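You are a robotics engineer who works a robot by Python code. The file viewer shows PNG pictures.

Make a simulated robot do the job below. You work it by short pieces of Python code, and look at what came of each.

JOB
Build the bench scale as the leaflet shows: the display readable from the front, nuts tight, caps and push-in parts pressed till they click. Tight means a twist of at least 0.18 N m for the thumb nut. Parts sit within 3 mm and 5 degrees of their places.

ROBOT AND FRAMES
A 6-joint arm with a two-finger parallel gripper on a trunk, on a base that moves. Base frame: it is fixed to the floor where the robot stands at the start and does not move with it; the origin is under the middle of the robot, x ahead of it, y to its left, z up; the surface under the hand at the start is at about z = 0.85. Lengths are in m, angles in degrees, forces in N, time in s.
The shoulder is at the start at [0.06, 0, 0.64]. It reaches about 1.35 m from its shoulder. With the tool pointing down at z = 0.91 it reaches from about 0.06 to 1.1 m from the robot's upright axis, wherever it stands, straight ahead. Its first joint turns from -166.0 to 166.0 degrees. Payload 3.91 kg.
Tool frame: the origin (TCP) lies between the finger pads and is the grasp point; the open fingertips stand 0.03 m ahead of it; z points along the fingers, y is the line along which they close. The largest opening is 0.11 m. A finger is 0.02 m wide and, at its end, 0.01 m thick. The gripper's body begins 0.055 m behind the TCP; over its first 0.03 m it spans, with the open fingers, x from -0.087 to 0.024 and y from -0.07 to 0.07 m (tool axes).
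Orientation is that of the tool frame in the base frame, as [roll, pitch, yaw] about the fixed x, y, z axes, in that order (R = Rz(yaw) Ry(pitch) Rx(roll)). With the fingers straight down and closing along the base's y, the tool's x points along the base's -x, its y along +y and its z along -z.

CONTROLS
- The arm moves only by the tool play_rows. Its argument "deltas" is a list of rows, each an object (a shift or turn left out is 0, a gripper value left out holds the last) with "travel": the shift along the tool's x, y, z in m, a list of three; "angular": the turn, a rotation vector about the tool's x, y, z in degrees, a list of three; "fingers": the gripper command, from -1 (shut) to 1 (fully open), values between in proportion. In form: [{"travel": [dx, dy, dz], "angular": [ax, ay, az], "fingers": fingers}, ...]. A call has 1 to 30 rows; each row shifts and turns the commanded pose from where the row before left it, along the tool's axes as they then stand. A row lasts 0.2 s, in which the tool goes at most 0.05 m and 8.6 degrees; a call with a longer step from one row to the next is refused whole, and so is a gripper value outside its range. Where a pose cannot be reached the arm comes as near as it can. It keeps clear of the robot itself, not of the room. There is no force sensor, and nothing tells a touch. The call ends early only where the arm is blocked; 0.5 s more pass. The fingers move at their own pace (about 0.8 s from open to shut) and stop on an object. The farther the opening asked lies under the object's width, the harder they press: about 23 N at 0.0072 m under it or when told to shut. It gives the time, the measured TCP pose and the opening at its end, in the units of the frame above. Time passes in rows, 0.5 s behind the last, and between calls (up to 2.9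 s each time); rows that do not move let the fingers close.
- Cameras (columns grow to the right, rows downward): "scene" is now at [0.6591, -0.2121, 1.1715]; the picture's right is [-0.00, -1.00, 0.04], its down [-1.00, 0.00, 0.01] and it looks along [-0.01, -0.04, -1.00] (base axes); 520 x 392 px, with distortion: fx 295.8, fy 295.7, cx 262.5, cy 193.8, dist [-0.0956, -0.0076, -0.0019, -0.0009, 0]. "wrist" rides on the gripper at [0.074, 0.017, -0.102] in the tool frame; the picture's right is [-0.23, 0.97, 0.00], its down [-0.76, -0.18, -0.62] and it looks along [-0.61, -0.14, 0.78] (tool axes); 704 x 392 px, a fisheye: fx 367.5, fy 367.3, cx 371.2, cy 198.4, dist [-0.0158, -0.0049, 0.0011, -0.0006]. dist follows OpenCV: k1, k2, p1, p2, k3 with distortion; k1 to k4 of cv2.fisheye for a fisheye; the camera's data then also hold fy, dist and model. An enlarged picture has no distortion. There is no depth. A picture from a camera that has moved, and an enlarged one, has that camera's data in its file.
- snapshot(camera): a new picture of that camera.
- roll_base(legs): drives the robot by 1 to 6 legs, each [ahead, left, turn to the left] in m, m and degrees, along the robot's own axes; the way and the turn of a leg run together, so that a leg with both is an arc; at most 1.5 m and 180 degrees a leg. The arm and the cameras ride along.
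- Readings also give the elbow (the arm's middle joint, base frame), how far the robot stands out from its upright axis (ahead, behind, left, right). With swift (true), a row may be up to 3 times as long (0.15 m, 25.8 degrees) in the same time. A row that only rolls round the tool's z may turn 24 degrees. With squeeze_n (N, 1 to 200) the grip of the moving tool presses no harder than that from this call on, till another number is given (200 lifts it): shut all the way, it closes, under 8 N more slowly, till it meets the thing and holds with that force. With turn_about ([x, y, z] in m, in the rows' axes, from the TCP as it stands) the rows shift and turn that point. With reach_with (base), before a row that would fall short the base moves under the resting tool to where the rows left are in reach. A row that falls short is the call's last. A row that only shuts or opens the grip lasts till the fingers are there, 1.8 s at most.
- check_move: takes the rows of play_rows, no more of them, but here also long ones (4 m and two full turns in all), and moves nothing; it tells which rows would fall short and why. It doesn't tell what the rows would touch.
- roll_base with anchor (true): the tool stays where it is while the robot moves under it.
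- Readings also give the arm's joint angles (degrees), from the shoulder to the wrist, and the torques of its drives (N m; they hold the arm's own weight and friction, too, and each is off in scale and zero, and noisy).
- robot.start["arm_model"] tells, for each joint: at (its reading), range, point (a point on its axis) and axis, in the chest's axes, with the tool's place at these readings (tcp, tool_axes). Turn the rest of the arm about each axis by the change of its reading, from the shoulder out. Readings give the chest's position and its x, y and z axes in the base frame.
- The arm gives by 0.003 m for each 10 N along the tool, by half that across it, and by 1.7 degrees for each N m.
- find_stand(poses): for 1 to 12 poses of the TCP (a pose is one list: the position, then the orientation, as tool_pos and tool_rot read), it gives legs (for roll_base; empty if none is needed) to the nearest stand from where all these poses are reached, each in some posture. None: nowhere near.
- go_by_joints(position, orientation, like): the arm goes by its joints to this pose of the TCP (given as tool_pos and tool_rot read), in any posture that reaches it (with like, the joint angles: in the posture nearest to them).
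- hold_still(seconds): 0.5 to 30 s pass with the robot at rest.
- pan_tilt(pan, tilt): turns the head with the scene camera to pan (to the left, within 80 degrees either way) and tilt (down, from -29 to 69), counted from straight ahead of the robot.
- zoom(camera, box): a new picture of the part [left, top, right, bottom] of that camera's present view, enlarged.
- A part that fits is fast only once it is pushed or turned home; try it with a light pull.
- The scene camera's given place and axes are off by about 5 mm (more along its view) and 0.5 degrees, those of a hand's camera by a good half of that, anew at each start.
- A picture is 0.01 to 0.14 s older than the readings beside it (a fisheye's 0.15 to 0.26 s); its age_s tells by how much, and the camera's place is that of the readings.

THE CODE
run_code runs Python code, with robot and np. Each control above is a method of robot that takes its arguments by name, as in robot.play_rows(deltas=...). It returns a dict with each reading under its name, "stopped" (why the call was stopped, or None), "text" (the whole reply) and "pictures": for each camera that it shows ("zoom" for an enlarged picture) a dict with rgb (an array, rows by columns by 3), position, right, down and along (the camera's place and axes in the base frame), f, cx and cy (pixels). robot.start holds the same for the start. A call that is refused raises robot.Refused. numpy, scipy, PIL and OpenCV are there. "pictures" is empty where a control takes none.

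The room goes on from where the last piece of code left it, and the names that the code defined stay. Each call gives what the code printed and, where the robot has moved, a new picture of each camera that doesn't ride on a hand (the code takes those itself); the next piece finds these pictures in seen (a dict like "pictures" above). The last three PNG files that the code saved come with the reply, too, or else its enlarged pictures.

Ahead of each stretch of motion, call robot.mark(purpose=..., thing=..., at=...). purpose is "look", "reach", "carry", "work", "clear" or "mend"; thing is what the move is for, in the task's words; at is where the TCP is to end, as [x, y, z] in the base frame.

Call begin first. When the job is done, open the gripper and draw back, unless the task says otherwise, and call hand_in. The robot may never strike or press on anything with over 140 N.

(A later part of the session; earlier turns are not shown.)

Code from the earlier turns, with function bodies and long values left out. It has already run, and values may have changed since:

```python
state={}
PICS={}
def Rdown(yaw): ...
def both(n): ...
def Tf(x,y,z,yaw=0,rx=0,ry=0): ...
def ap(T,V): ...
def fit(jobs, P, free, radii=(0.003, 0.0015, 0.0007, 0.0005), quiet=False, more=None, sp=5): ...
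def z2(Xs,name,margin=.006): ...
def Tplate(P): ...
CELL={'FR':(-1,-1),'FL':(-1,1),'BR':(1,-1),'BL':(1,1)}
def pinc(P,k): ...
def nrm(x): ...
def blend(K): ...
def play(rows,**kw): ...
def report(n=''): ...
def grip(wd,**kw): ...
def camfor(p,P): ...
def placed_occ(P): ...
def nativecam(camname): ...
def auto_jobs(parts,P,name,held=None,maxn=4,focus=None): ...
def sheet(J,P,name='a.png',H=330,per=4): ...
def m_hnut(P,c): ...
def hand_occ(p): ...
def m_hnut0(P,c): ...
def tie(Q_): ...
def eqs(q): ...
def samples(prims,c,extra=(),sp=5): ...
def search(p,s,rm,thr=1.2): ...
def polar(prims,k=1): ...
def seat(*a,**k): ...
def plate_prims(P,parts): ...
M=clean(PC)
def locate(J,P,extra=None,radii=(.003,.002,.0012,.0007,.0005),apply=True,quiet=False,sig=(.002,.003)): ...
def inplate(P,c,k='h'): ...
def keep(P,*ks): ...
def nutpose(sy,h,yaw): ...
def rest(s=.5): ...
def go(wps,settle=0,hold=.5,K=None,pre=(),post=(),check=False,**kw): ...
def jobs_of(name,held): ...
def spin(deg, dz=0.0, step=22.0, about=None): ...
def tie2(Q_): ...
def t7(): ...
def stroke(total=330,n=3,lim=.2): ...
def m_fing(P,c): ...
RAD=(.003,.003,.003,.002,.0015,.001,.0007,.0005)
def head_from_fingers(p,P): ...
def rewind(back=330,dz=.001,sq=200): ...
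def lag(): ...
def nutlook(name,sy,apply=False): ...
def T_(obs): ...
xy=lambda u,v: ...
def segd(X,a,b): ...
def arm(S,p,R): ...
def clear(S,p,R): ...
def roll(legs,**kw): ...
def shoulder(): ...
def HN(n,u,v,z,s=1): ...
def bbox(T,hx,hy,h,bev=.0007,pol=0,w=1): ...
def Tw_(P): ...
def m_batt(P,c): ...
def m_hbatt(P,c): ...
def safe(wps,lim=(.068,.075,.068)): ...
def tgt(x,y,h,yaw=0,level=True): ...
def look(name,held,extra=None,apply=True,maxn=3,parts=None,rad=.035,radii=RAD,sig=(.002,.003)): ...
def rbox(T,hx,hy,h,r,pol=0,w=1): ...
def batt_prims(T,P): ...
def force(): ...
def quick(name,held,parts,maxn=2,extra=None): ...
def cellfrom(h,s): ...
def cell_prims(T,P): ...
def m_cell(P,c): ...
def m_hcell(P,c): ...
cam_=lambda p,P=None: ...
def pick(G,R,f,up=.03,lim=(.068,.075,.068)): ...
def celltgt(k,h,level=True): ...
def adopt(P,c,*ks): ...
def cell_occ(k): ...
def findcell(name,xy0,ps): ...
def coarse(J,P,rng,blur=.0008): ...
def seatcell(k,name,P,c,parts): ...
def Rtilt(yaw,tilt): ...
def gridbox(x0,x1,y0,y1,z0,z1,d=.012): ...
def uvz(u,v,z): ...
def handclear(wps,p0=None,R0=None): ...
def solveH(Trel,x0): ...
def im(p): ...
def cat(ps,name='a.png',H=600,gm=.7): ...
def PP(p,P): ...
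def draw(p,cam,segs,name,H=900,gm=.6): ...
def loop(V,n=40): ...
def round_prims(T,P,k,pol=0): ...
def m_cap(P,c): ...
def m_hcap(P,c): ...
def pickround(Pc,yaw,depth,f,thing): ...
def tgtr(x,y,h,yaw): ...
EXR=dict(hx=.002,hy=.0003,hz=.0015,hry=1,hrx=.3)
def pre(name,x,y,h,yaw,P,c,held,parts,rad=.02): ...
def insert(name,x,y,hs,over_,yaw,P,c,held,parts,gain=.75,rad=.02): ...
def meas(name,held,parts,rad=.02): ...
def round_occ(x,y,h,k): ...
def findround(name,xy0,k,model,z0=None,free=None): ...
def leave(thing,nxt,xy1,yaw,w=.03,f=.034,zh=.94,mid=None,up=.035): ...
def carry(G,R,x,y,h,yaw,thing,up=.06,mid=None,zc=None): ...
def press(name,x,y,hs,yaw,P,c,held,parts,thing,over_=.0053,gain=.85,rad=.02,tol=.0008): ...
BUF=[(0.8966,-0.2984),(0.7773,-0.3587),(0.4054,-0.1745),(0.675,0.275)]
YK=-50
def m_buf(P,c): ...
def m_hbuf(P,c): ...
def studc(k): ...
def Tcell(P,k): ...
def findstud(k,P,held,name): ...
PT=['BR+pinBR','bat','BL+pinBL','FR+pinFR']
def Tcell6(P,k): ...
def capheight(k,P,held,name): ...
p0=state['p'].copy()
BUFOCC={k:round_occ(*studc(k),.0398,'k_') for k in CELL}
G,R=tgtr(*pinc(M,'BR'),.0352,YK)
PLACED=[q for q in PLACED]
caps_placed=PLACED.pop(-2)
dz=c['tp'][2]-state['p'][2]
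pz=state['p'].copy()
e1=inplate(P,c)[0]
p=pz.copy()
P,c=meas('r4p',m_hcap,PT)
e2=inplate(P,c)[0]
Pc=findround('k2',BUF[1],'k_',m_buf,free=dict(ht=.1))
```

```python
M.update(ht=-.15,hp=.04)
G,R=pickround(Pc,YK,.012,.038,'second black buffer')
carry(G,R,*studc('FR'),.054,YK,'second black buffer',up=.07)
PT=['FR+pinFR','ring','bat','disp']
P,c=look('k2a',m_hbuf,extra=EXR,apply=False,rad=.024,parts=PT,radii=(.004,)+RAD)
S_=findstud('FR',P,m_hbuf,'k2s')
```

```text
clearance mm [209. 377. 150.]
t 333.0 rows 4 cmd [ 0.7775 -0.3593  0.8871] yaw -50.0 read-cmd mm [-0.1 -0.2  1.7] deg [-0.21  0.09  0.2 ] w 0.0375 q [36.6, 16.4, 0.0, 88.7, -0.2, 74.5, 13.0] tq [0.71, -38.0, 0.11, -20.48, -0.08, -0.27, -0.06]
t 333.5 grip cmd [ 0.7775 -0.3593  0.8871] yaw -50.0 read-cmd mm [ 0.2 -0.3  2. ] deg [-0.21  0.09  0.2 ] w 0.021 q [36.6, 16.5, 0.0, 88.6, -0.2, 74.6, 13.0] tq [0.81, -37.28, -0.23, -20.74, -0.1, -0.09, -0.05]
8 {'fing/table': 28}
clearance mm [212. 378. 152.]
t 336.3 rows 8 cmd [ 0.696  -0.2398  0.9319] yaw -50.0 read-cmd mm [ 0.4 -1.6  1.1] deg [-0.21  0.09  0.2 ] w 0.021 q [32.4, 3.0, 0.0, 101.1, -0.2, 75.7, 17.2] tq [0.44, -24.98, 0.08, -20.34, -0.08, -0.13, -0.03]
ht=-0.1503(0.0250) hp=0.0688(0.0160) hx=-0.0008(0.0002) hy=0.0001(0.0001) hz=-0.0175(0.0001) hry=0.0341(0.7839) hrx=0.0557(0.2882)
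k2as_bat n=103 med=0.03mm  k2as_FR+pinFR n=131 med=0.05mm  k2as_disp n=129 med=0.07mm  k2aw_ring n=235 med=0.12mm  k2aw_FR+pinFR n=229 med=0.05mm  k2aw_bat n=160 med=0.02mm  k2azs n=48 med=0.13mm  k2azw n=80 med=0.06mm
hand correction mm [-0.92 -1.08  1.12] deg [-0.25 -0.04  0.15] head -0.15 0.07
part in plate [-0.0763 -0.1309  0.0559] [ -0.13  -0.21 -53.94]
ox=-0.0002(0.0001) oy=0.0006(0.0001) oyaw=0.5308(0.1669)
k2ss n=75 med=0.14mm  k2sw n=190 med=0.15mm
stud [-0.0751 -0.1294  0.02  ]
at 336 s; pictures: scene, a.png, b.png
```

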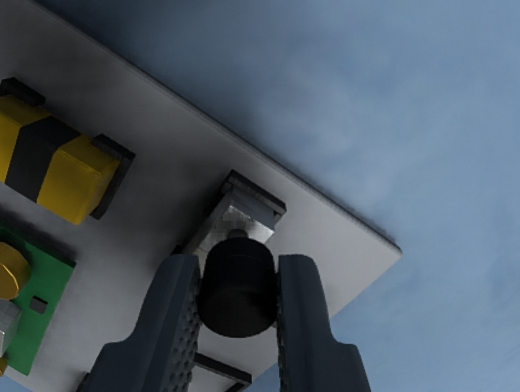

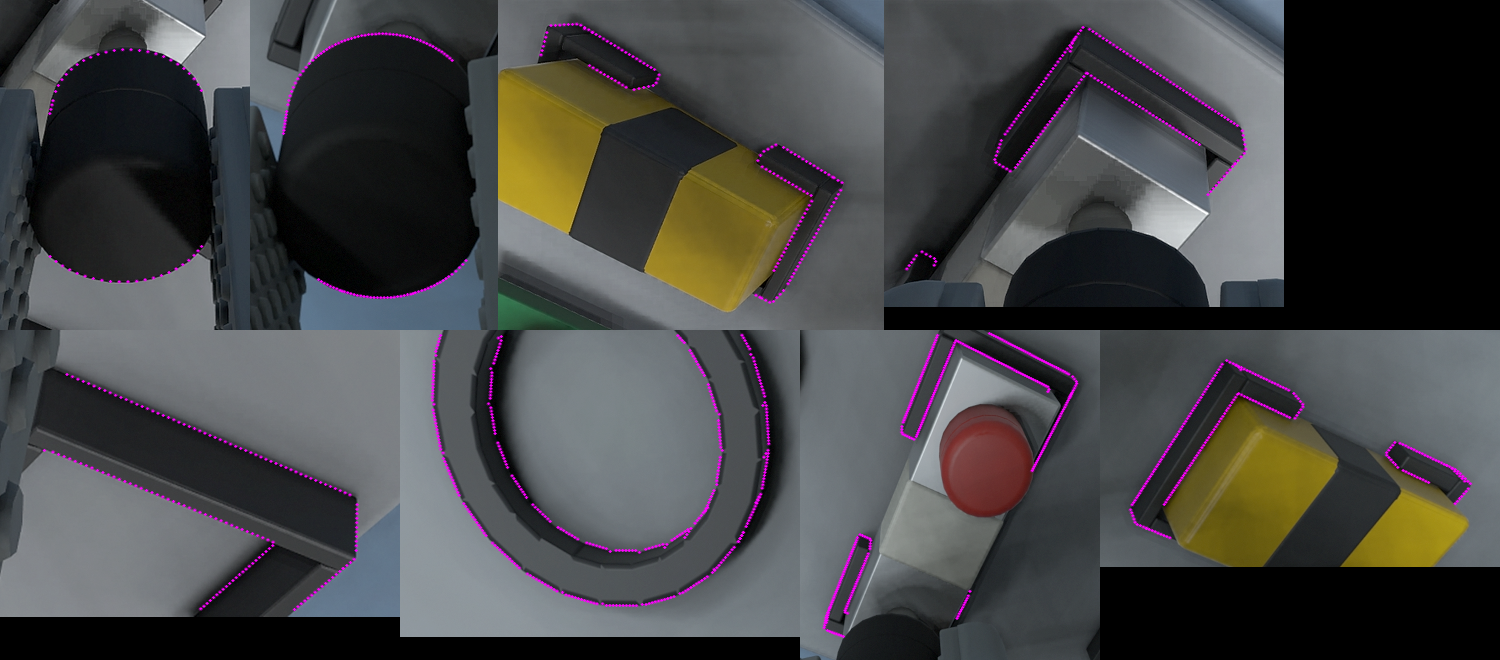

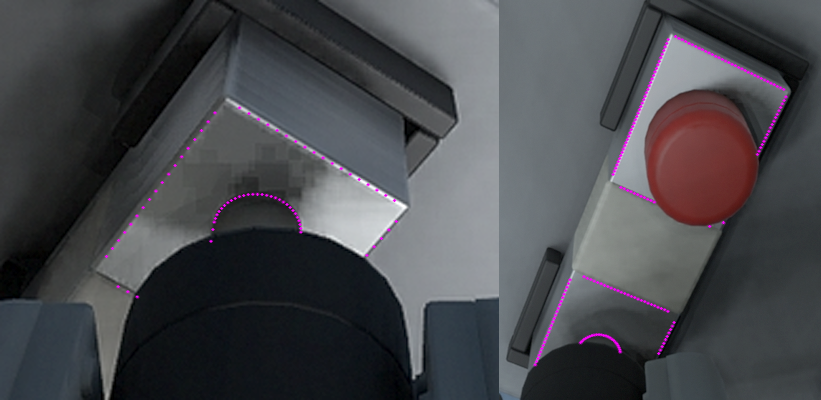

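```python
def roundfit(P,x,y,h,kind,pol,occ,name,rad=.02):
    a,b=z2(ap(Tplate(M),np.array([[x,y,h-M[kind+'H']/2]])),name,rad)
    mod=lambda P,c:round_prims(Tplate(P)@Tf(x+P['ox'],y+P['oy'],P['oz'],0),P,kind,pol)
    J=[(p,mod,occ) for p in(a,b)]
    Q_=fit(J,dict(P,ox=0.,oy=0.,oz=h),dict(ox=.0007,oy=.0007,oz=.003),radii=(.002,.0015,.001,.0007,.0005))
    return Q_,J
def pressbuf(name,k,x,y,yaw,P,c,parts,thing,over_=.0065,gain=.9):
    e=inplate(P,c)[0];adopt(P,c,'hx','hy','hz');hs=.0398
    xx,yy=e[0]+(x-e[0])*gain,e[1]+(y-e[1])*gain
    P1,R1=tgtr(xx,yy,e[2]-.002,yaw);P2,_=tgtr(xx,yy,hs-over_,yaw)
    robot.mark(purpose='work',thing=thing,at=[float(v) for v in tgtr(x,y,hs,yaw)[0]])
    go([dict(p=P1,R=R1,v=.003,r=0),dict(p=P2,v=.004)],K=0);print('force',force())
    P,c=meas(name,m_hbuf,parts,.024);e=inplate(P,c)[0];globals()['LAST']=(P,c)
    assert abs(e[2]-hs)<.0008,'not home'
    keep(P,'hx','hy','hz')
    p=state['p'].copy();p[2]=c['tp'][2]-.002
    robot.mark(purpose='clear',thing=thing,at=[float(v) for v in p])
    go([dict(p=p,v=.004)],hold=0,K=0);grip(.031);rest(.5)
    M['hz']+=.002
    P,c=look(name+'r',m_hbuf,extra=dict(hx=.002,hy=.002,hz=.002,hry=1,hrx=1),apply=False,rad=.024,parts=parts,maxn=2,sig=(.004,.004),radii=(.005,.004)+RAD)
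    Q_,J=roundfit(P,*pinc(M,k),.0345,'r',2,m_hbuf,name+'c',.016);sheet(J,Q_,'b.png',H=300)
    return P,c
P,c=pressbuf('k2c','FR',-.0752,-.1295,YK,P,c,PT,'second black buffer')
```

```text
t 338.4 rows 7 cmd [ 0.6961 -0.2401  0.9107] yaw -50.0 read-cmd mm [1.3 0.2 5.4] deg [-0.03 -0.28 -0.2 ] w 0.021 q [32.2, 3.3, 0.0, 102.6, 0.0, 73.8, 17.9] tq [-0.54, -17.69, 0.15, -12.46, 0.61, 0.55, -0.1]
force 12.9
ht=-0.1740(0.0313) hp=0.0605(0.0242) hx=-0.0008(0.0002) hy=0.0001(0.0001) hz=-0.0172(0.0001) hry=0.2254(0.7574) hrx=0.0338(0.2867)
k2cs_bat n=94 med=0.04mm  k2cs_FR+pinFR n=156 med=0.02mm  k2cw_FR+pinFR n=232 med=0.05mm  k2cw_ring n=293 med=0.10mm  k2czs n=48 med=0.12mm  k2czw n=78 med=0.03mm
hand correction mm [0.54 0.08 6.03] deg [ 0.11 -0.1  -0.3 ] head -0.17 0.06
part in plate [-0.0747 -0.1295  0.0397] [  0.18   0.24 -54.44]
t 339.0 rows 2 cmd [ 0.6961 -0.2401  0.9147] yaw -50.0 read-cmd mm [1.5 0.3 1.4] deg [-0.22 -0.05 -0.3 ] w 0.021 q [32.2, 3.3, 0.0, 102.5, -0.1, 74.0, 18.0] tq [-2.29, -21.51, -0.19, -16.09, 0.83, 0.12, -0.04]
t 339.7 grip cmd [ 0.6961 -0.2401  0.9147] yaw -50.0 read-cmd mm [0.2 1.5 0.1] deg [ 0.24  0.33 -0.4 ] w 0.031 q [32.2, 3.5, 0.0, 102.6, 0.1, 74.3, 17.9] tq [0.28, -25.92, -0.25, -20.52, 0.02, -0.06, -0.02]
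ht=-0.1626(0.0308) hp=0.0783(0.0219) hx=0.0004(0.0002) hy=-0.0009(0.0001) hz=-0.0151(0.0001) hry=0.1072(0.7360) hrx=0.1765(0.5472)
k2crs_bat n=99 med=0.04mm  k2crs_FR+pinFR n=165 med=0.03mm  k2crw_FR+pinFR n=241 med=0.06mm  k2crw_ring n=304 med=0.11mm  k2crzs n=89 med=0.10mm  k2crzw n=134 med=0.04mm
hand correction mm [0.64 1.69 0.1 ] deg [ 0.16  0.28 -0.32] head -0.16 0.08
part in plate [-0.0747 -0.1294  0.0399] [  0.06   0.41 -54.47]
ox=0.0001(0.0000) oy=0.0002(0.0001) oz=0.0338(0.0001)
k2ccs n=54 med=0.02mm  k2ccw n=206 med=0.06mm
at 340 s; pictures: scene, a.png, b.png
```

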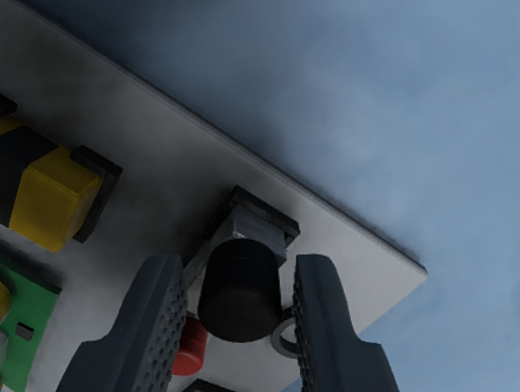

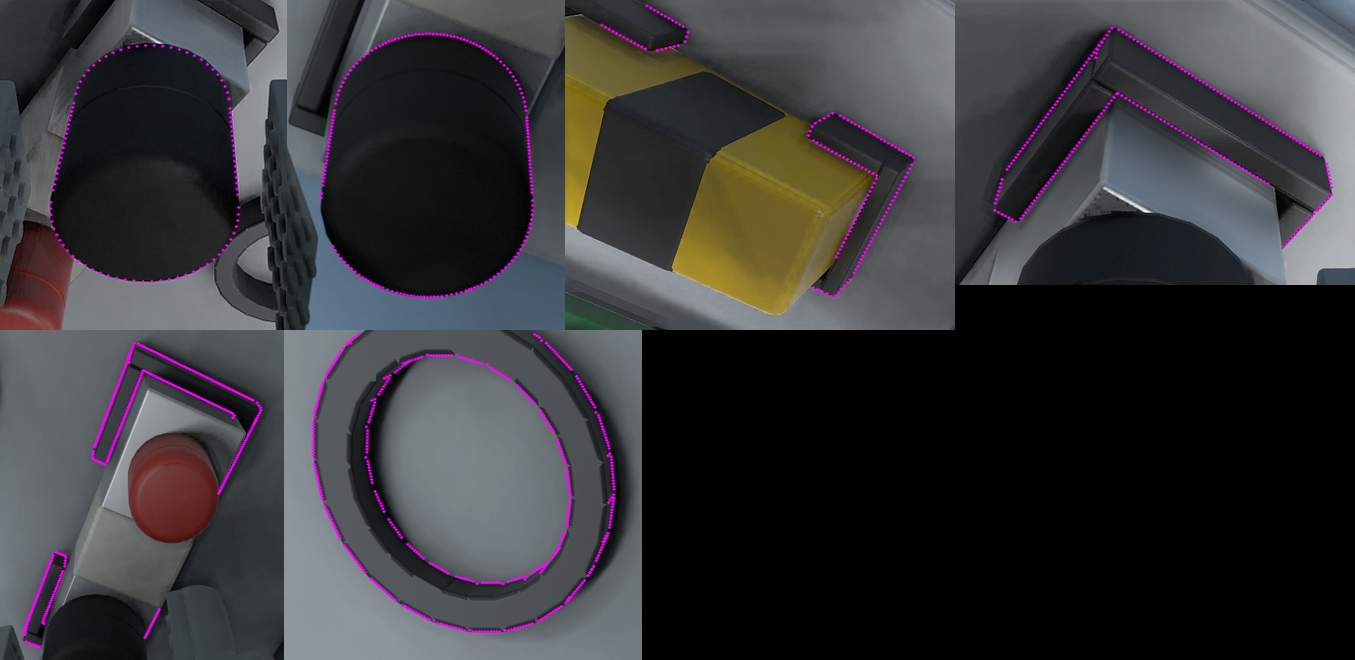

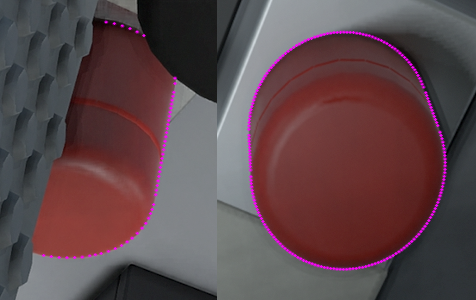

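```python
def onward(thing,nxt,xy1,yaw,f=.038,zh=.945,mid=None,up=.04,dry=False):
    p0=state['p'].copy();H1=np.array([*xy1,zh])
    d=H1-p0;d[2]=0;n=np.linalg.norm(d);d/=n
    wps=[dict(p=p0+[0,0,up],R=state['R'],v=.025,r=.022)]+(mid or [])+[dict(p=H1-d*.02+[0,0,.012],R=Rdown(yaw),f=f,r=.02),dict(p=H1,v=.025)]
    handclear(wps);safe(wps)
    if dry: handclear([dict(p=H1-[0,0,.06])],H1,Rdown(yaw));return
    robot.mark(purpose='reach',thing=nxt,at=[float(x) for x in H1])
    go(wps)
PLACED.append(BUFOCC['FR'])
onward('second black buffer','third black buffer',BUF[2],YK,dry=True)
```

```text
10 {'fing/table': 54}
clearance mm [187. 434. 209.]
3 {'head/table': 55, 'fing/table': 5}
at 340 s; pictures: none, as the robot has not moved
```

```python
onward('second black buffer','third black buffer',BUF[2],YK)
Pc=findround('k3',BUF[2],'k_',m_buf,free=dict(ht=.1))
a0,b0=both('k3v');cat([a0],'w.png',H=700)
```

```text
10 {'fing/table': 54}
clearance mm [187. 434. 209.]
t 343.8 rows 10 cmd [ 0.4054 -0.1745  0.945 ] yaw -50.0 read-cmd mm [ 3.4  3.6 -0.1] deg [-0.14  0.01 -0.3 ] w 0.0379 q [48.1, -23.3, 0.0, 123.5, -0.1, 79.8, 2.0] tq [0.56, -0.37, -0.05, -20.52, -0.04, -0.17, -0.04]
x=0.4026(0.0001) y=-0.1737(0.0001) z=0.8696(0.0004) ht=-0.2155(0.0706) hp=0.0395(0.0266)
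k3zs n=80 med=0.04mm  k3zw n=150 med=0.03mm
at 344 s; pictures: scene, a.png, w.png
```

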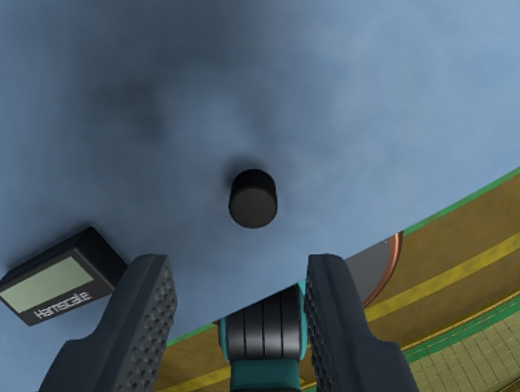

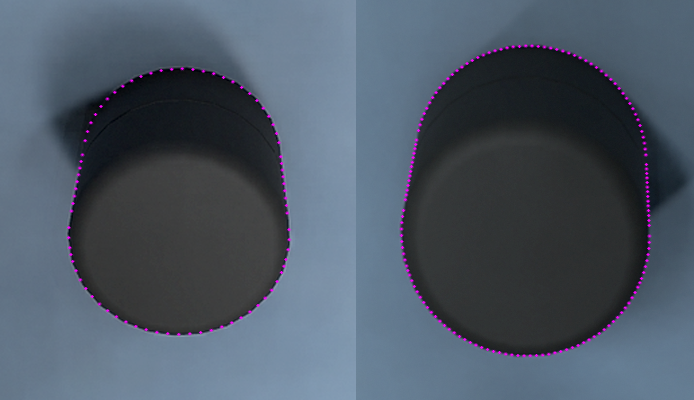

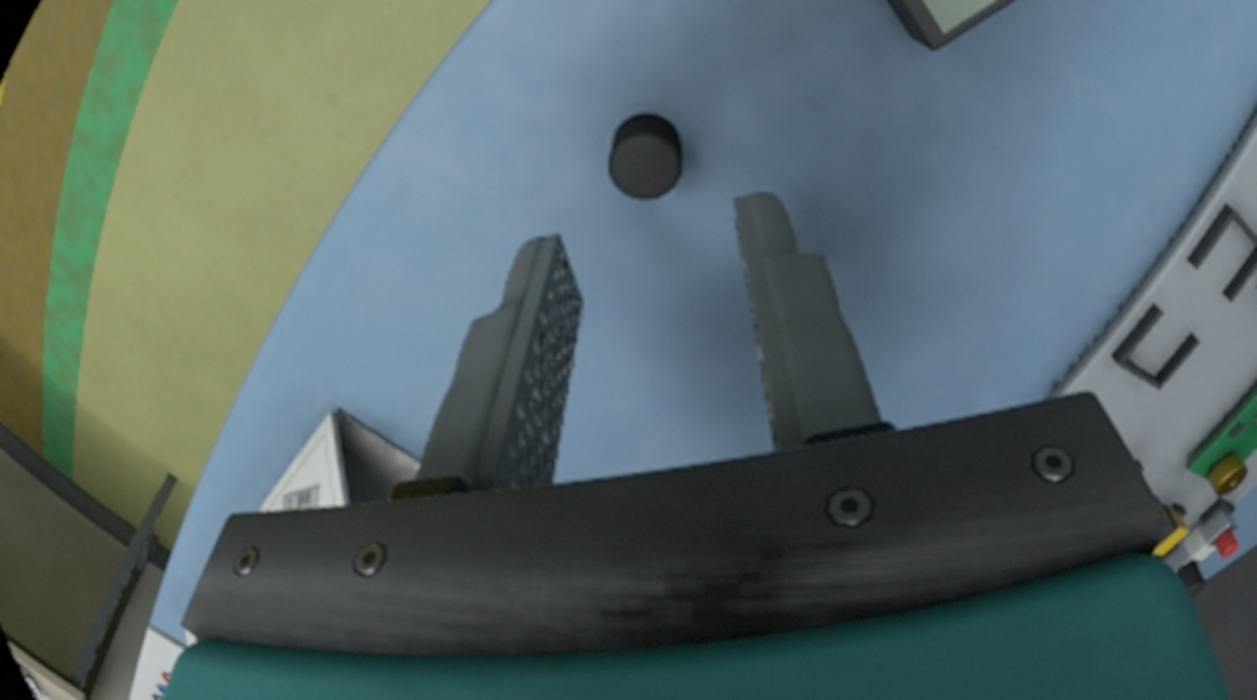

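```python
M.update(ht=-.17,hp=.05)
G,R=pickround(Pc,YK,.012,.038,'third black buffer')
off=state['rp']-state['p'];state['p']=state['p']+off*[.5,.5,0];G=state['p'].copy()
carry(G,R,*studc('FL'),.054,YK,'third black buffer',up=.07)
PT=['FL+pinFL','disp','ring','BL+pinBL']
P,c=look('k3a',m_hbuf,extra=EXR,apply=False,rad=.024,parts=PT,radii=(.004,)+RAD)
S_=findstud('FL',P,m_hbuf,'k3s')
```

```text
clearance mm [184. 503. 272.]
t 345.3 rows 4 cmd [ 0.4026 -0.1737  0.8876] yaw -50.0 read-cmd mm [1.  2.6 0.7] deg [-0.14  0.01 -0.3 ] w 0.0379 q [48.7, -22.6, 0.0, 129.1, -0.1, 73.5, 1.4] tq [0.29, -1.42, -0.63, -19.66, -0.11, -0.2, 0.0]
t 345.9 grip cmd [ 0.4026 -0.1737  0.8876] yaw -50.0 read-cmd mm [0.5 2.1 1.1] deg [ 0.06 -0.08  0.1 ] w 0.0206 q [49.1, -22.6, 0.0, 129.1, 0.3, 73.6, 0.6] tq [0.25, -1.3, 0.13, -20.67, -0.02, -0.06, -0.06]
12 {'fing/table': 28}
clearance mm [186. 464. 243.]
t 349.3 rows 12 cmd [ 0.6801 -0.0204  0.9319] yaw -50.0 read-cmd mm [-0.7  0.1  1.6] deg [ 0.21 -0.09 -0.  ] w 0.0206 q [12.7, -6.6, 0.0, 111.3, 0.2, 75.2, 37.0] tq [0.92, -15.94, -0.01, -20.21, -0.08, -0.09, -0.02]
ht=-0.1879(0.0236) hp=0.0627(0.0142) hx=0.0001(0.0002) hy=-0.0000(0.0001) hz=-0.0182(0.0001) hry=0.0750(0.7805) hrx=-0.0302(0.2871)
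k3as_FL+pinFL n=115 med=0.09mm  k3as_disp n=210 med=0.04mm  k3aw_FL+pinFL n=155 med=0.06mm  k3aw_disp n=310 med=0.03mm  k3aw_BL+pinBL n=127 med=0.02mm  k3azs n=47 med=0.09mm  k3azw n=77 med=0.06mm
hand correction mm [-0.4  -1.03  0.68] deg [ 0.15 -0.1  -0.05] head -0.19 0.06
part in plate [-0.0756  0.089   0.055 ] [  0.2    0.15 -54.19]
ox=0.0000(0.0001) oy=-0.0006(0.0001) oyaw=0.0004(0.1644)
k3ss n=119 med=0.05mm  k3sw n=93 med=0.03mm
stud [-0.075   0.0894  0.02  ]
at 349 s; pictures: scene, a.png, b.png
```

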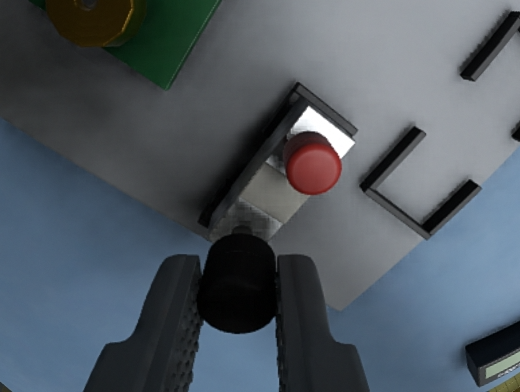

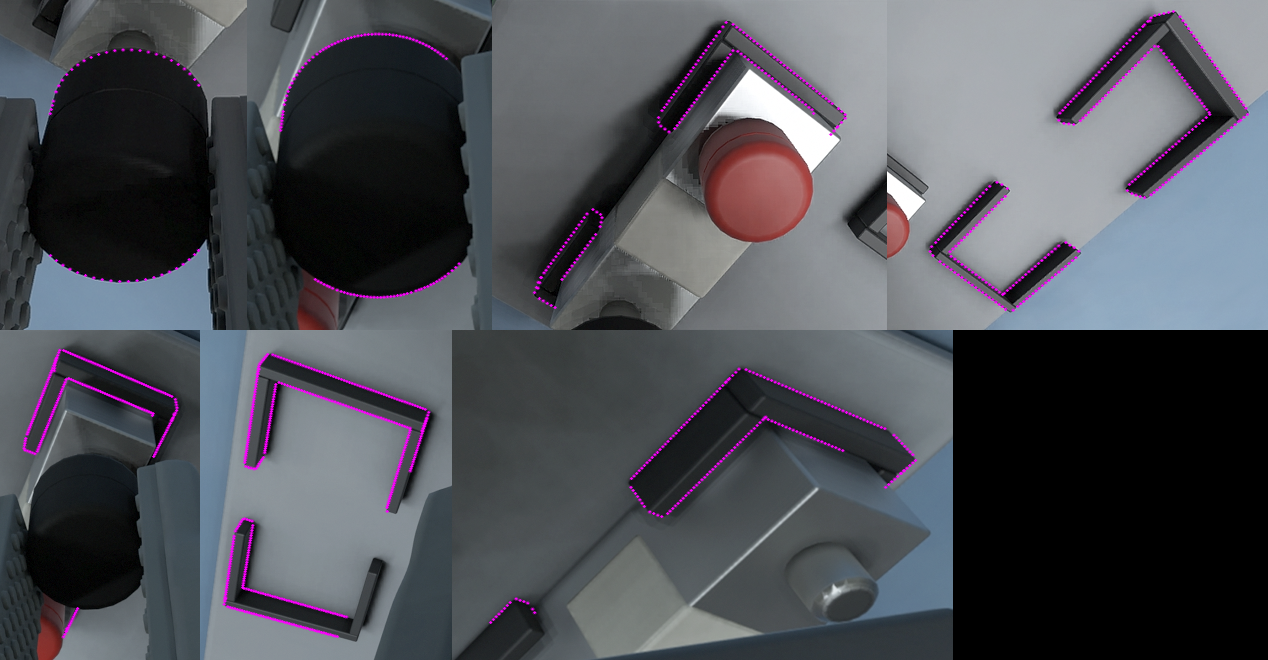

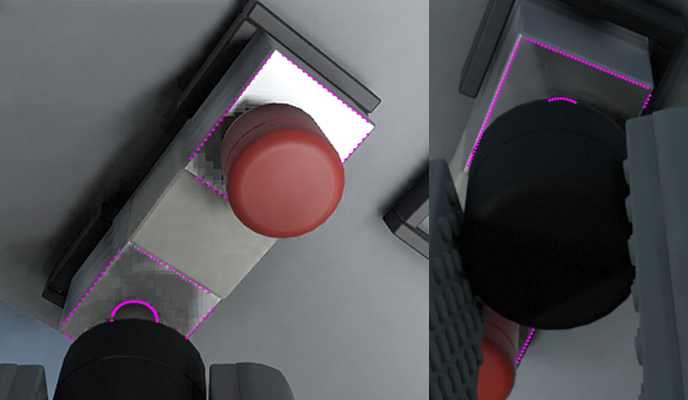

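```python
P,c=pressbuf('k3c','FL',-.075,.0895,YK,P,c,PT,'third black buffer',gain=.8)
```

```text
t 351.4 rows 6 cmd [ 0.68   -0.0209  0.9114] yaw -50.0 read-cmd mm [-0.8  0.6  6.5] deg [ 0.05 -0.22  0.1 ] w 0.0206 q [12.5, -6.3, 0.0, 112.6, 0.0, 73.4, 37.3] tq [0.22, -8.77, -0.18, -12.7, -0.23, 0.12, -0.02]
force 13.8
ht=-0.3337(0.0490) hp=0.2327(0.0285) hx=-0.0001(0.0002) hy=0.0000(0.0001) hz=-0.0178(0.0002) hry=0.1430(0.7813) hrx=0.0157(0.2881)
k3cs_FL+pinFL n=120 med=0.22mm  k3cs_disp n=161 med=0.16mm  k3cw_FL+pinFL n=153 med=0.05mm  k3cw_disp n=305 med=0.02mm  k3czs n=46 med=0.29mm  k3czw n=77 med=0.03mm
hand correction mm [0.18 0.43 6.23] deg [ 0.04 -0.06 -0.05] head -0.33 0.23
part in plate [-0.075   0.09    0.0399] [  0.08   0.14 -54.19]
t 352.1 rows 2 cmd [ 0.68   -0.0209  0.9156] yaw -50.0 read-cmd mm [-0.8  0.6  2.4] deg [ 0.06 -0.08  0.1 ] w 0.0206 q [12.5, -6.3, 0.0, 112.6, 0.0, 73.5, 37.3] tq [1.28, -13.49, -0.33, -16.47, -0.15, 0.21, -0.02]
t 352.6 grip cmd [ 0.68   -0.0209  0.9156] yaw -50.0 read-cmd mm [-0.4 -0.4 -0.1] deg [ 0.06 -0.08  0.1 ] w 0.0315 q [12.5, -6.3, 0.0, 112.9, 0.1, 73.3, 37.2] tq [0.67, -16.82, -0.09, -20.66, -0.16, -0.06, 0.1]
ht=-0.2567(0.0424) hp=0.0433(0.0172) hx=0.0002(0.0002) hy=0.0005(0.0001) hz=-0.0156(0.0001) hry=0.2636(0.7279) hrx=0.0631(0.4932)
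k3crs_FL+pinFL n=121 med=0.13mm  k3crs_disp n=168 med=0.06mm  k3crw_FL+pinFL n=160 med=0.06mm  k3crw_disp n=272 med=0.03mm  k3crzs n=87 med=0.05mm  k3crzw n=150 med=0.04mm
hand correction mm [-0.36  0.15 -0.29] deg [-0.02 -0.07 -0.07] head -0.26 0.04
part in plate [-0.0749  0.0898  0.0398] [  0.1    0.2  -54.22]
ox=-0.0001(0.0001) oy=-0.0001(0.0001) oz=0.0340(0.0001)
k3ccs n=89 med=0.05mm  k3ccw n=86 med=0.08mm
at 353 s; pictures: scene, a.png, b.png
```

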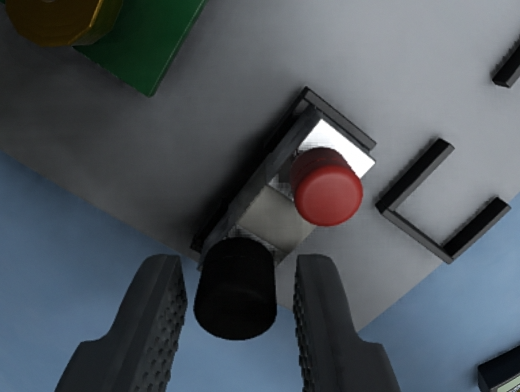

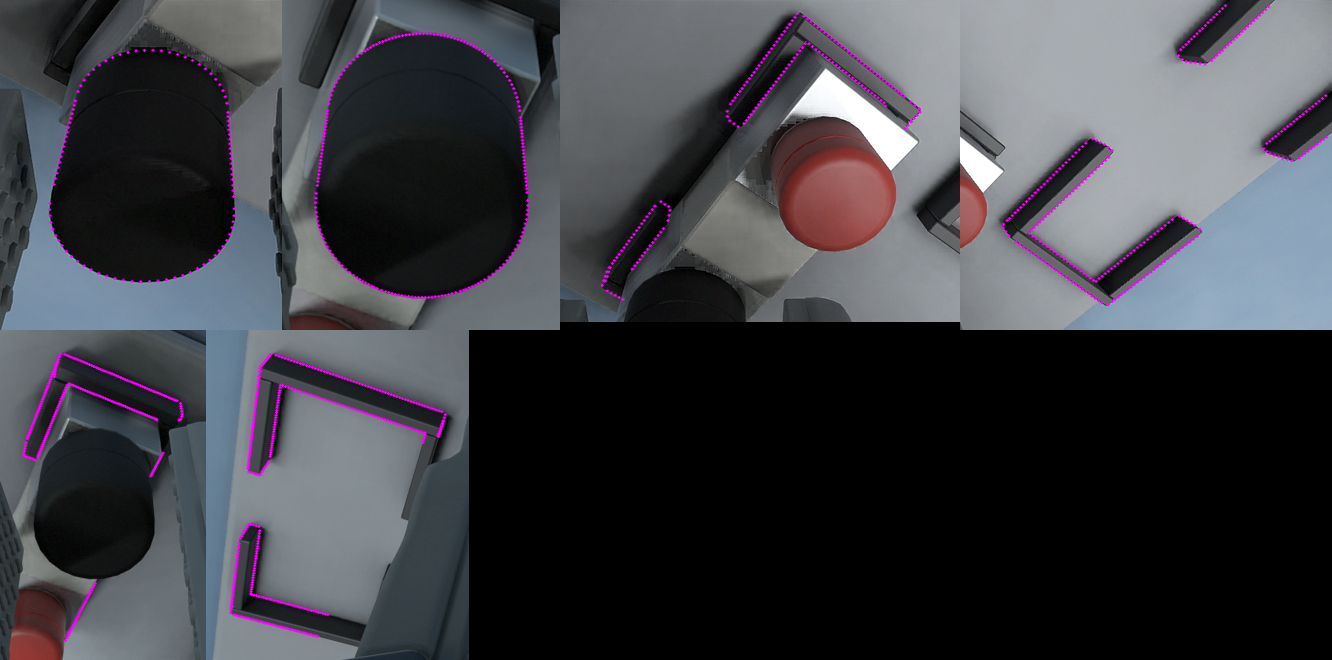

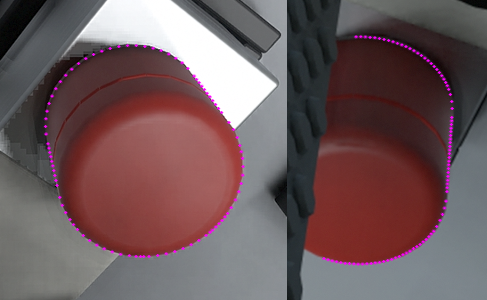

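```python
PLACED.append(BUFOCC['FL']);M.update(ht=-.17,hp=.05)
onward('third black buffer','fourth black buffer',BUF[3],YK)
Pc=findround('k4',BUF[3],'k_',m_buf,free=dict(ht=.1))
```

```text
9 {'fing/table': 57}
clearance mm [407. 460. 240.]
t 356.0 rows 9 cmd [0.675 0.275 0.945] yaw -50.0 read-cmd mm [-0.2  0.6  2.5] deg [0.01 0.14 0.2 ] w 0.0376 q [-20.1, -5.5, 0.0, 108.7, 0.0, 76.7, 69.8] tq [0.99, -16.85, -0.04, -20.02, -0.01, -0.12, -0.12]
x=0.6727(0.0001) y=0.2708(0.0002) z=0.8692(0.0004) ht=-0.2157(0.0715) hp=0.0275(0.0282)
k4zs n=80 med=0.05mm  k4zw n=150 med=0.02mm
at 356 s; pictures: scene, a.png
```

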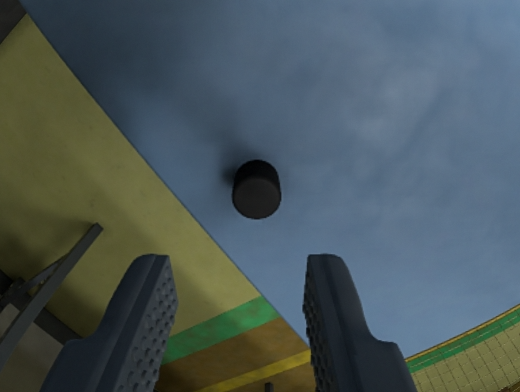

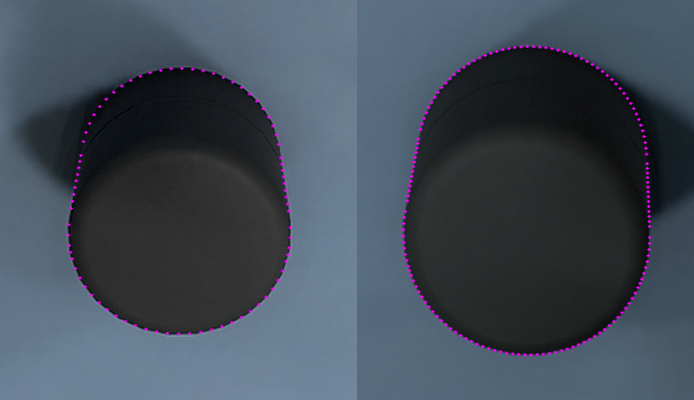

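```python
G,R=pickround(Pc,YK,.012,.038,'fourth black buffer')
carry(G,R,*studc('BL'),.054,YK,'fourth black buffer',up=.07)
PT=['BL+pinBL','FL+pinFL','BR+pinBR']
P,c=look('k4a',m_hbuf,extra=EXR,apply=False,rad=.024,parts=PT,radii=(.004,)+RAD)
S_=findstud('BL',P,m_hbuf,'k4s')
```

```text
clearance mm [562. 461. 238.]
t 357.3 rows 4 cmd [0.6727 0.2708 0.8872] yaw -50.0 read-cmd mm [ 1.5  0.  -1.4] deg [ 0.01  0.14 -0.1 ] w 0.0376 q [-19.6, -4.6, 0.0, 114.2, 0.0, 70.3, 69.4] tq [1.07, -17.42, 0.11, -20.11, -0.13, -0.15, 0.0]
t 358.1 grip cmd [0.6727 0.2708 0.8872] yaw -50.0 read-cmd mm [ 1.3  0.2 -1.1] deg [ 0.08  0.06 -0.  ] w 0.0203 q [-19.6, -4.6, 0.0, 114.2, 0.0, 70.4, 69.4] tq [1.36, -17.8, 0.17, -19.85, -0.06, -0.06, -0.09]
12 {'fing/table': 28}
clearance mm [438. 439. 190.]
t 361.4 rows 12 cmd [ 0.8297 -0.0095  0.9319] yaw -50.0 read-cmd mm [ 0.3  1.6 -1.2] deg [-0.06  0.08 -0.1 ] w 0.0203 q [8.7, 7.2, 0.0, 96.4, 0.0, 76.4, 41.1] tq [0.2, -29.35, -0.2, -20.39, -0.12, -0.15, -0.05]
ht=-0.1406(0.0288) hp=-0.0674(0.0203) hx=-0.0005(0.0002) hy=-0.0000(0.0001) hz=-0.0166(0.0001) hry=0.4236(0.8154) hrx=-0.0375(0.2898)
k4as_BL+pinBL n=115 med=0.19mm  k4as_FL+pinFL n=97 med=0.13mm  k4aw_FL+pinFL n=167 med=0.06mm  k4aw_BL+pinBL n=153 med=0.13mm  k4azs n=45 med=0.20mm  k4azw n=75 med=0.07mm
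hand correction mm [-1.06 -0.42 -0.14] deg [ 0.04 -0.06  0.06] head -0.14 -0.07
part in plate [0.0738 0.0905 0.0549] [  0.     0.42 -54.11]
ox=0.0004(0.0001) oy=-0.0002(0.0001) oyaw=-0.1706(0.1703)
k4ss n=123 med=0.08mm  k4sw n=69 med=0.06mm
stud [0.0755 0.0898 0.02  ]
at 361 s; pictures: scene, a.png, b.png
```

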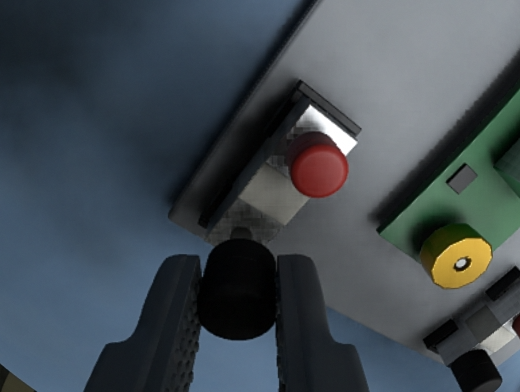

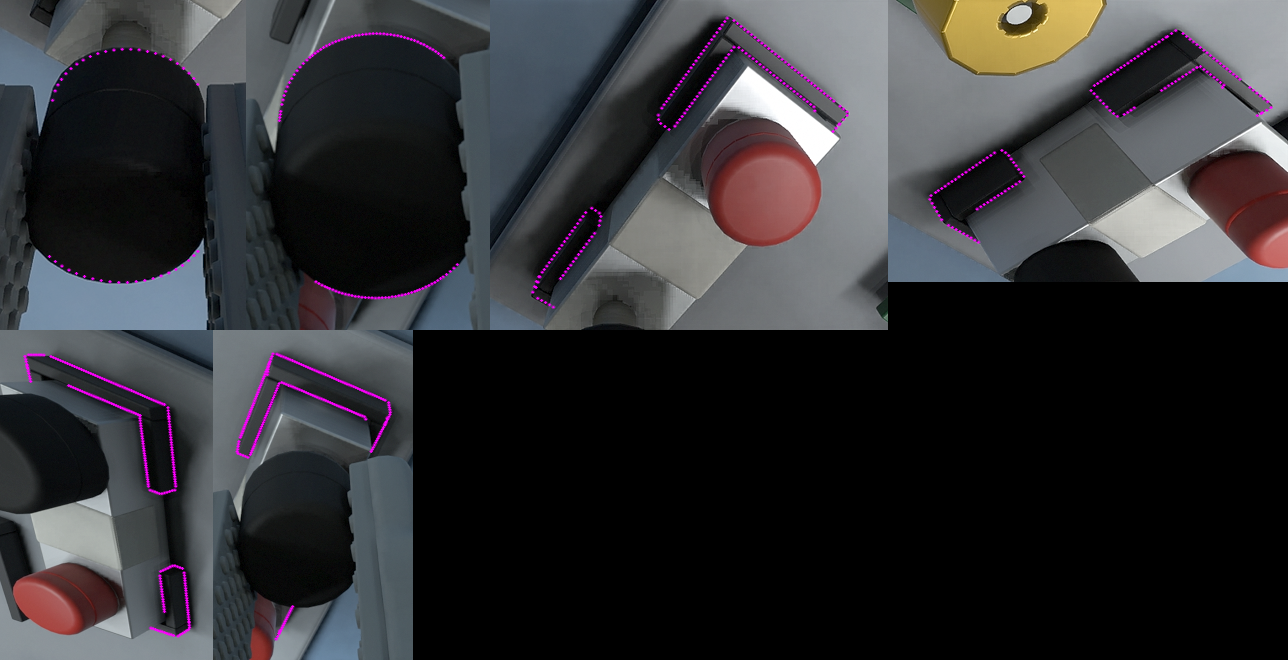

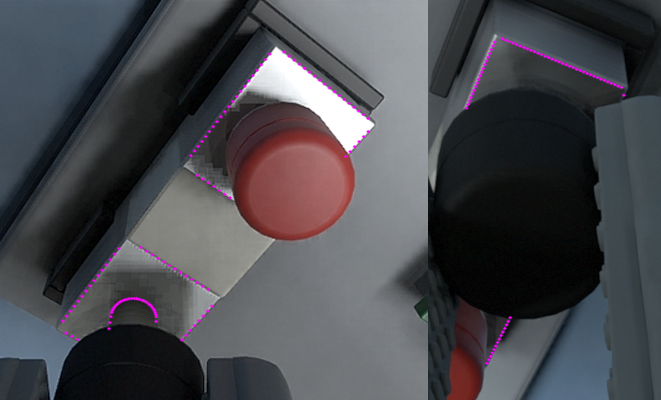

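```python
P,c=pressbuf('k4c','BL',.0754,.0899,YK,P,c,PT,'fourth black buffer',gain=.85)
```

```text
t 363.3 rows 6 cmd [ 0.8302 -0.0099  0.9098] yaw -50.0 read-cmd mm [1.6 0.6 6.1] deg [-0.  -0.   0.1] w 0.0203 q [8.8, 7.6, 0.0, 97.5, 0.1, 74.7, 40.9] tq [0.86, -19.2, -0.39, -12.63, -0.39, 0.07, 0.05]
force 14.9
ht=-0.1848(0.0303) hp=-0.0188(0.0209) hx=-0.0006(0.0002) hy=0.0001(0.0001) hz=-0.0162(0.0001) hry=0.2853(0.7733) hrx=0.0150(0.2883)
k4cs_BL+pinBL n=120 med=0.07mm  k4cs_FL+pinFL n=79 med=0.06mm  k4cw_FL+pinFL n=151 med=0.07mm  k4cw_BL+pinBL n=155 med=0.21mm  k4czs n=29 med=0.10mm  k4czw n=73 med=0.02mm
hand correction mm [ 0.15 -0.65  5.9 ] deg [ 0.01 -0.15  0.03] head -0.18 -0.02
part in plate [0.0753 0.0895 0.0396] [  0.14   0.2  -54.12]
t 363.9 rows 1 cmd [ 0.8302 -0.0099  0.9137] yaw -50.0 read-cmd mm [2.  0.6 2.2] deg [0.01 0.14 0.1 ] w 0.0203 q [8.8, 7.7, 0.0, 97.4, 0.0, 75.0, 41.0] tq [0.27, -24.06, 0.0, -16.28, -0.17, -0.96, -0.02]
t 364.6 grip cmd [ 0.8302 -0.0099  0.9137] yaw -50.0 read-cmd mm [ 2.   0.4 -0.7] deg [-0.05  0.22  0.1 ] w 0.0314 q [8.7, 7.7, 0.0, 97.7, 0.0, 74.6, 41.0] tq [1.2, -29.81, -0.41, -19.78, -0.12, -0.12, -0.11]
ht=-0.1588(0.0293) hp=-0.0073(0.0187) hx=-0.0007(0.0002) hy=-0.0003(0.0001) hz=-0.0125(0.0001) hry=0.2075(0.7362) hrx=0.1212(0.5401)
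k4crs_BL+pinBL n=120 med=0.07mm  k4crs_FL+pinFL n=90 med=0.08mm  k4crw_FL+pinFL n=164 med=0.08mm  k4crw_BL+pinBL n=168 med=0.20mm  k4crzs n=90 med=0.10mm  k4crzw n=142 med=0.05mm
hand correction mm [ 0.64 -0.47 -1.31] deg [0.03 0.06 0.03] head -0.16 -0.01
part in plate [0.0753 0.0895 0.04  ] [  0.1    0.27 -54.11]
ox=-0.0004(0.0001) oy=-0.0001(0.0001) oz=0.0353(0.0001)
k4ccs n=104 med=0.04mm  k4ccw n=81 med=0.15mm
at 365 s; pictures: scene, a.png, b.png
```

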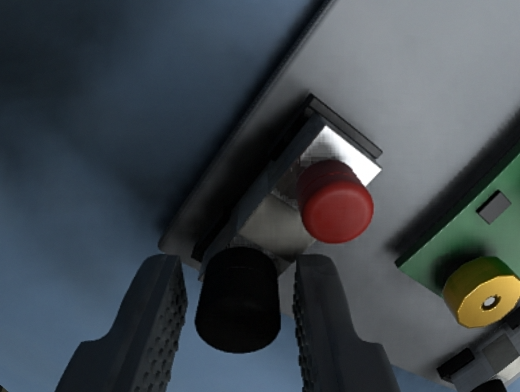

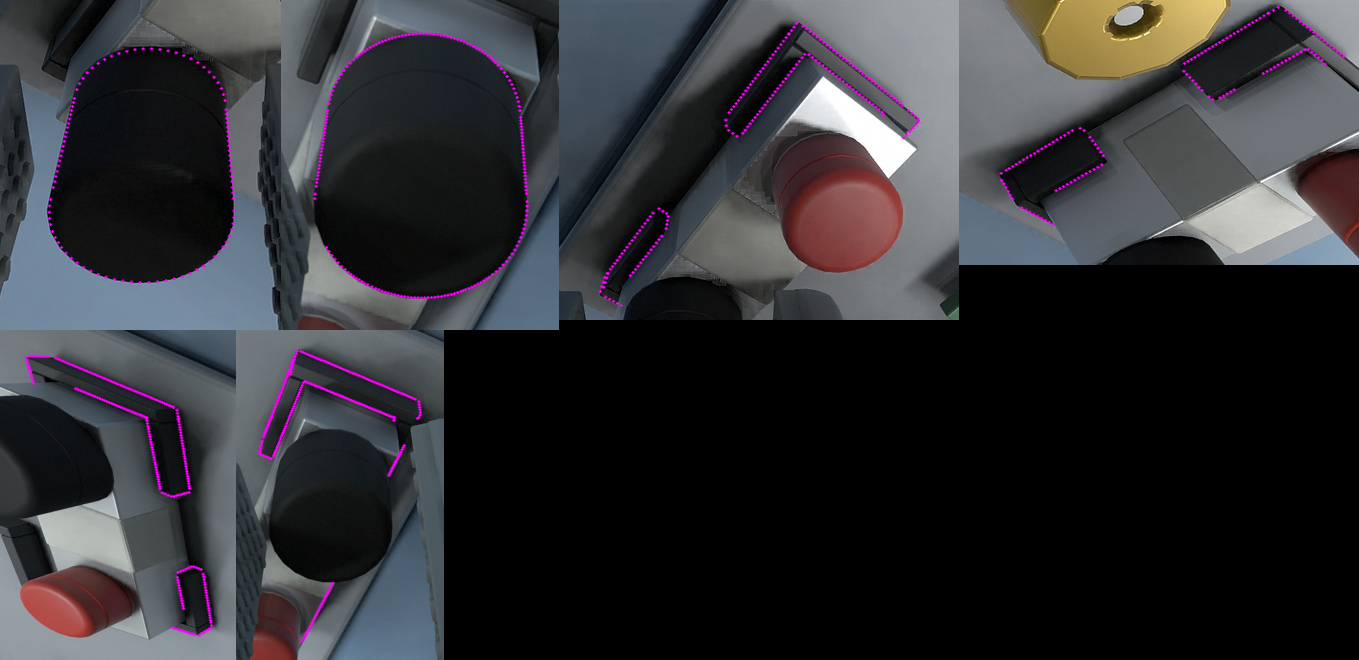

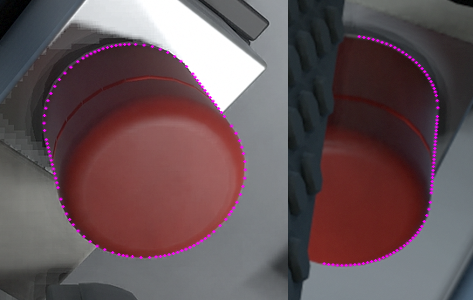

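```python
def stored_jobs(name):
    J=[]
    for kk,p in PICS.items():
        if kk.startswith(name+'s_') or kk.startswith(name+'w_'):
            parts=kk[len(name)+2:].split('+')
            J.append((p,(lambda P,c,parts=parts:plate_prims(P,parts)),lambda P,c:placed_occ(P)))
    return J
def capat(name,k,pics):
    J=stored_jobs(name)
    mod=lambda P,c:round_prims(Tplate(P)@Tf(pinc(P,k)[0]+P['ox'],pinc(P,k)[1]+P['oy'],P['oz'],0),P,'r',2)
    Jc=[(PICS[n],mod) for n in pics]
    M0=dict(M,ox=0.,oy=0.,oz=.0347)
    P_,c_=locate(J,M0,{},apply=False,quiet=True,sig=(.005,.004),radii=(.008,.006,.004)+RAD)
    Q_=fit(Jc,P_,dict(ox=.0005,oy=.0005,oz=.003),radii=(.002,.0015,.001,.0007,.0005));return Q_,Jc
for nm,k,pics in [('k4a','BL',['k4ss','k4as_BL+pinBL']),('k3a','FL',['k3ss','k3as_FL+pinFL']),('k2a','FR',['k2sw','k2aw_FR+pinFR']),('k1a','BR',['k1sw','k1aw_BR+pinBR']),('k4c','BL',['k4cs_BL+pinBL']),('k1c','BR',['k1cw_BR+pinBR'])]:
    print('---',nm,k)
    try: capat(nm,k,pics)
    except Exception as e: print('err',repr(e))
cat([PICS['k4ss'],PICS['k3ss']],'a.png',H=600,gm=.6)
```

```text
--- k4a BL
hand correction mm [-1.13 -0.38 -0.06] deg [ 0.03 -0.1   0.08] head -0.14 -0.08
ox=-0.0004(0.0002) oy=0.0000(0.0001) oz=0.0355(0.0004)
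k4ss n=72 med=0.03mm  k4as_BL+pinBL n=76 med=0.03mm
--- k3a FL
hand correction mm [-0.35 -1.07  0.8 ] deg [ 0.21 -0.05 -0.06] head -0.44 0.41
ox=-0.0013(0.0002) oy=-0.0000(0.0001) oz=0.0344(0.0005)
k3ss n=72 med=0.09mm  k3as_FL+pinFL n=75 med=0.07mm
--- k2a FR
hand correction mm [-0.91 -1.05  1.15] deg [-0.28 -0.03  0.15] head -0.15 0.07
ox=0.0003(0.0001) oy=-0.0001(0.0001) oz=0.0325(0.0006)
k2sw n=74 med=0.04mm  k2aw_FR+pinFR n=108 med=0.03mm
--- k1a BR
hand correction mm [-1.08 -1.09 -0.94] deg [0.03 0.05 0.19] head -0.06 0.08
ox=0.0001(0.0001) oy=0.0002(0.0001) oz=0.0328(0.0006)
k1sw n=74 med=0.02mm  k1aw_BR+pinBR n=108 med=0.02mm
--- k4c BL
hand correction mm [ 0.14 -0.65  5.87] deg [ 0.   -0.15  0.03] head -0.19 -0.02
ox=-0.0004(0.0002) oy=-0.0000(0.0001) oz=0.0349(0.0004)
k4cs_BL+pinBL n=79 med=0.03mm
--- k1c BR
hand correction mm [-0.85  0.29  4.7 ] deg [ 0.06 -0.22 -0.31] head -0.14 0.04
ox=0.0001(0.0001) oy=-0.0002(0.0002) oz=0.0331(0.0006)
k1cw_BR+pinBR n=129 med=0.03mm
at 365 s; pictures: a.png
```

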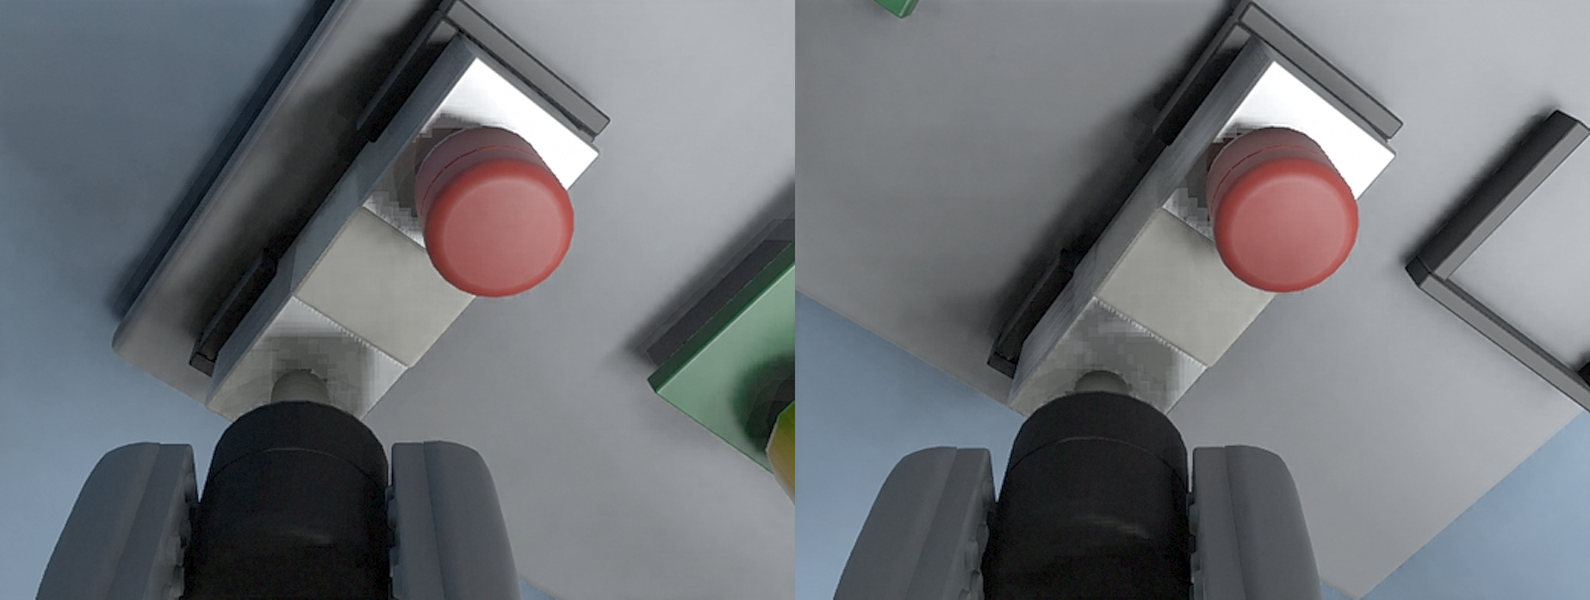

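```python
PLACED.append(BUFOCC['BL'])
state['p']=c['tp'].copy();p0=state['p'].copy();R=Rdown(YK)
X=ap(Tplate(M),np.array([[*pinc(M,'BL'),.0342]]))[0]+[0,0,.03]
robot.mark(purpose='mend',thing='back left red cap',at=[float(v) for v in X])
go([dict(p=p0+[0,0,.028],R=R,v=.014,r=.004),dict(p=X+[0,0,.016],f=-1,v=.012,r=.004),dict(p=X+[0,0,.008],v=.005)],K=0);tq0=np.array(state['tq'])
P,c=locate(auto_jobs(PT,M,'r3m',None,maxn=3),M,{},apply=False,radii=(.004,)+RAD)
print(ap(np.linalg.inv(Tplate(M)),c['tp'][None]-[0,0,.03]).round(4),state['w'])
```

```text
t 367.5 rows 7 cmd [ 0.8325 -0.0474  0.9321] yaw -50.0 read-cmd mm [0.5 0.1 1.6] deg [-0.05  0.22  0.1 ] w 0.0002 q [11.9, 8.2, 0.0, 95.0, 0.0, 76.9, 37.8] tq [0.77, -30.47, -0.05, -20.63, -0.18, -0.04, -0.05]
ht=-0.1154(0.0324) hp=0.0502(0.0201)
r3ms_BL+pinBL n=126 med=0.09mm  r3ms_FL+pinFL n=88 med=0.09mm  r3mw_FL+pinFL n=82 med=0.10mm  r3mw_BL+pinBL n=230 med=0.05mm
hand correction mm [ 0.08 -0.56  0.2 ] deg [-0.03  0.08 -0.02] head -0.12 0.05
[[0.075  0.0514 0.0424]] 0.0002
at 368 s; pictures: scene, 1107_zoom.png, 1108_zoom.png, 1109_zoom.png
```

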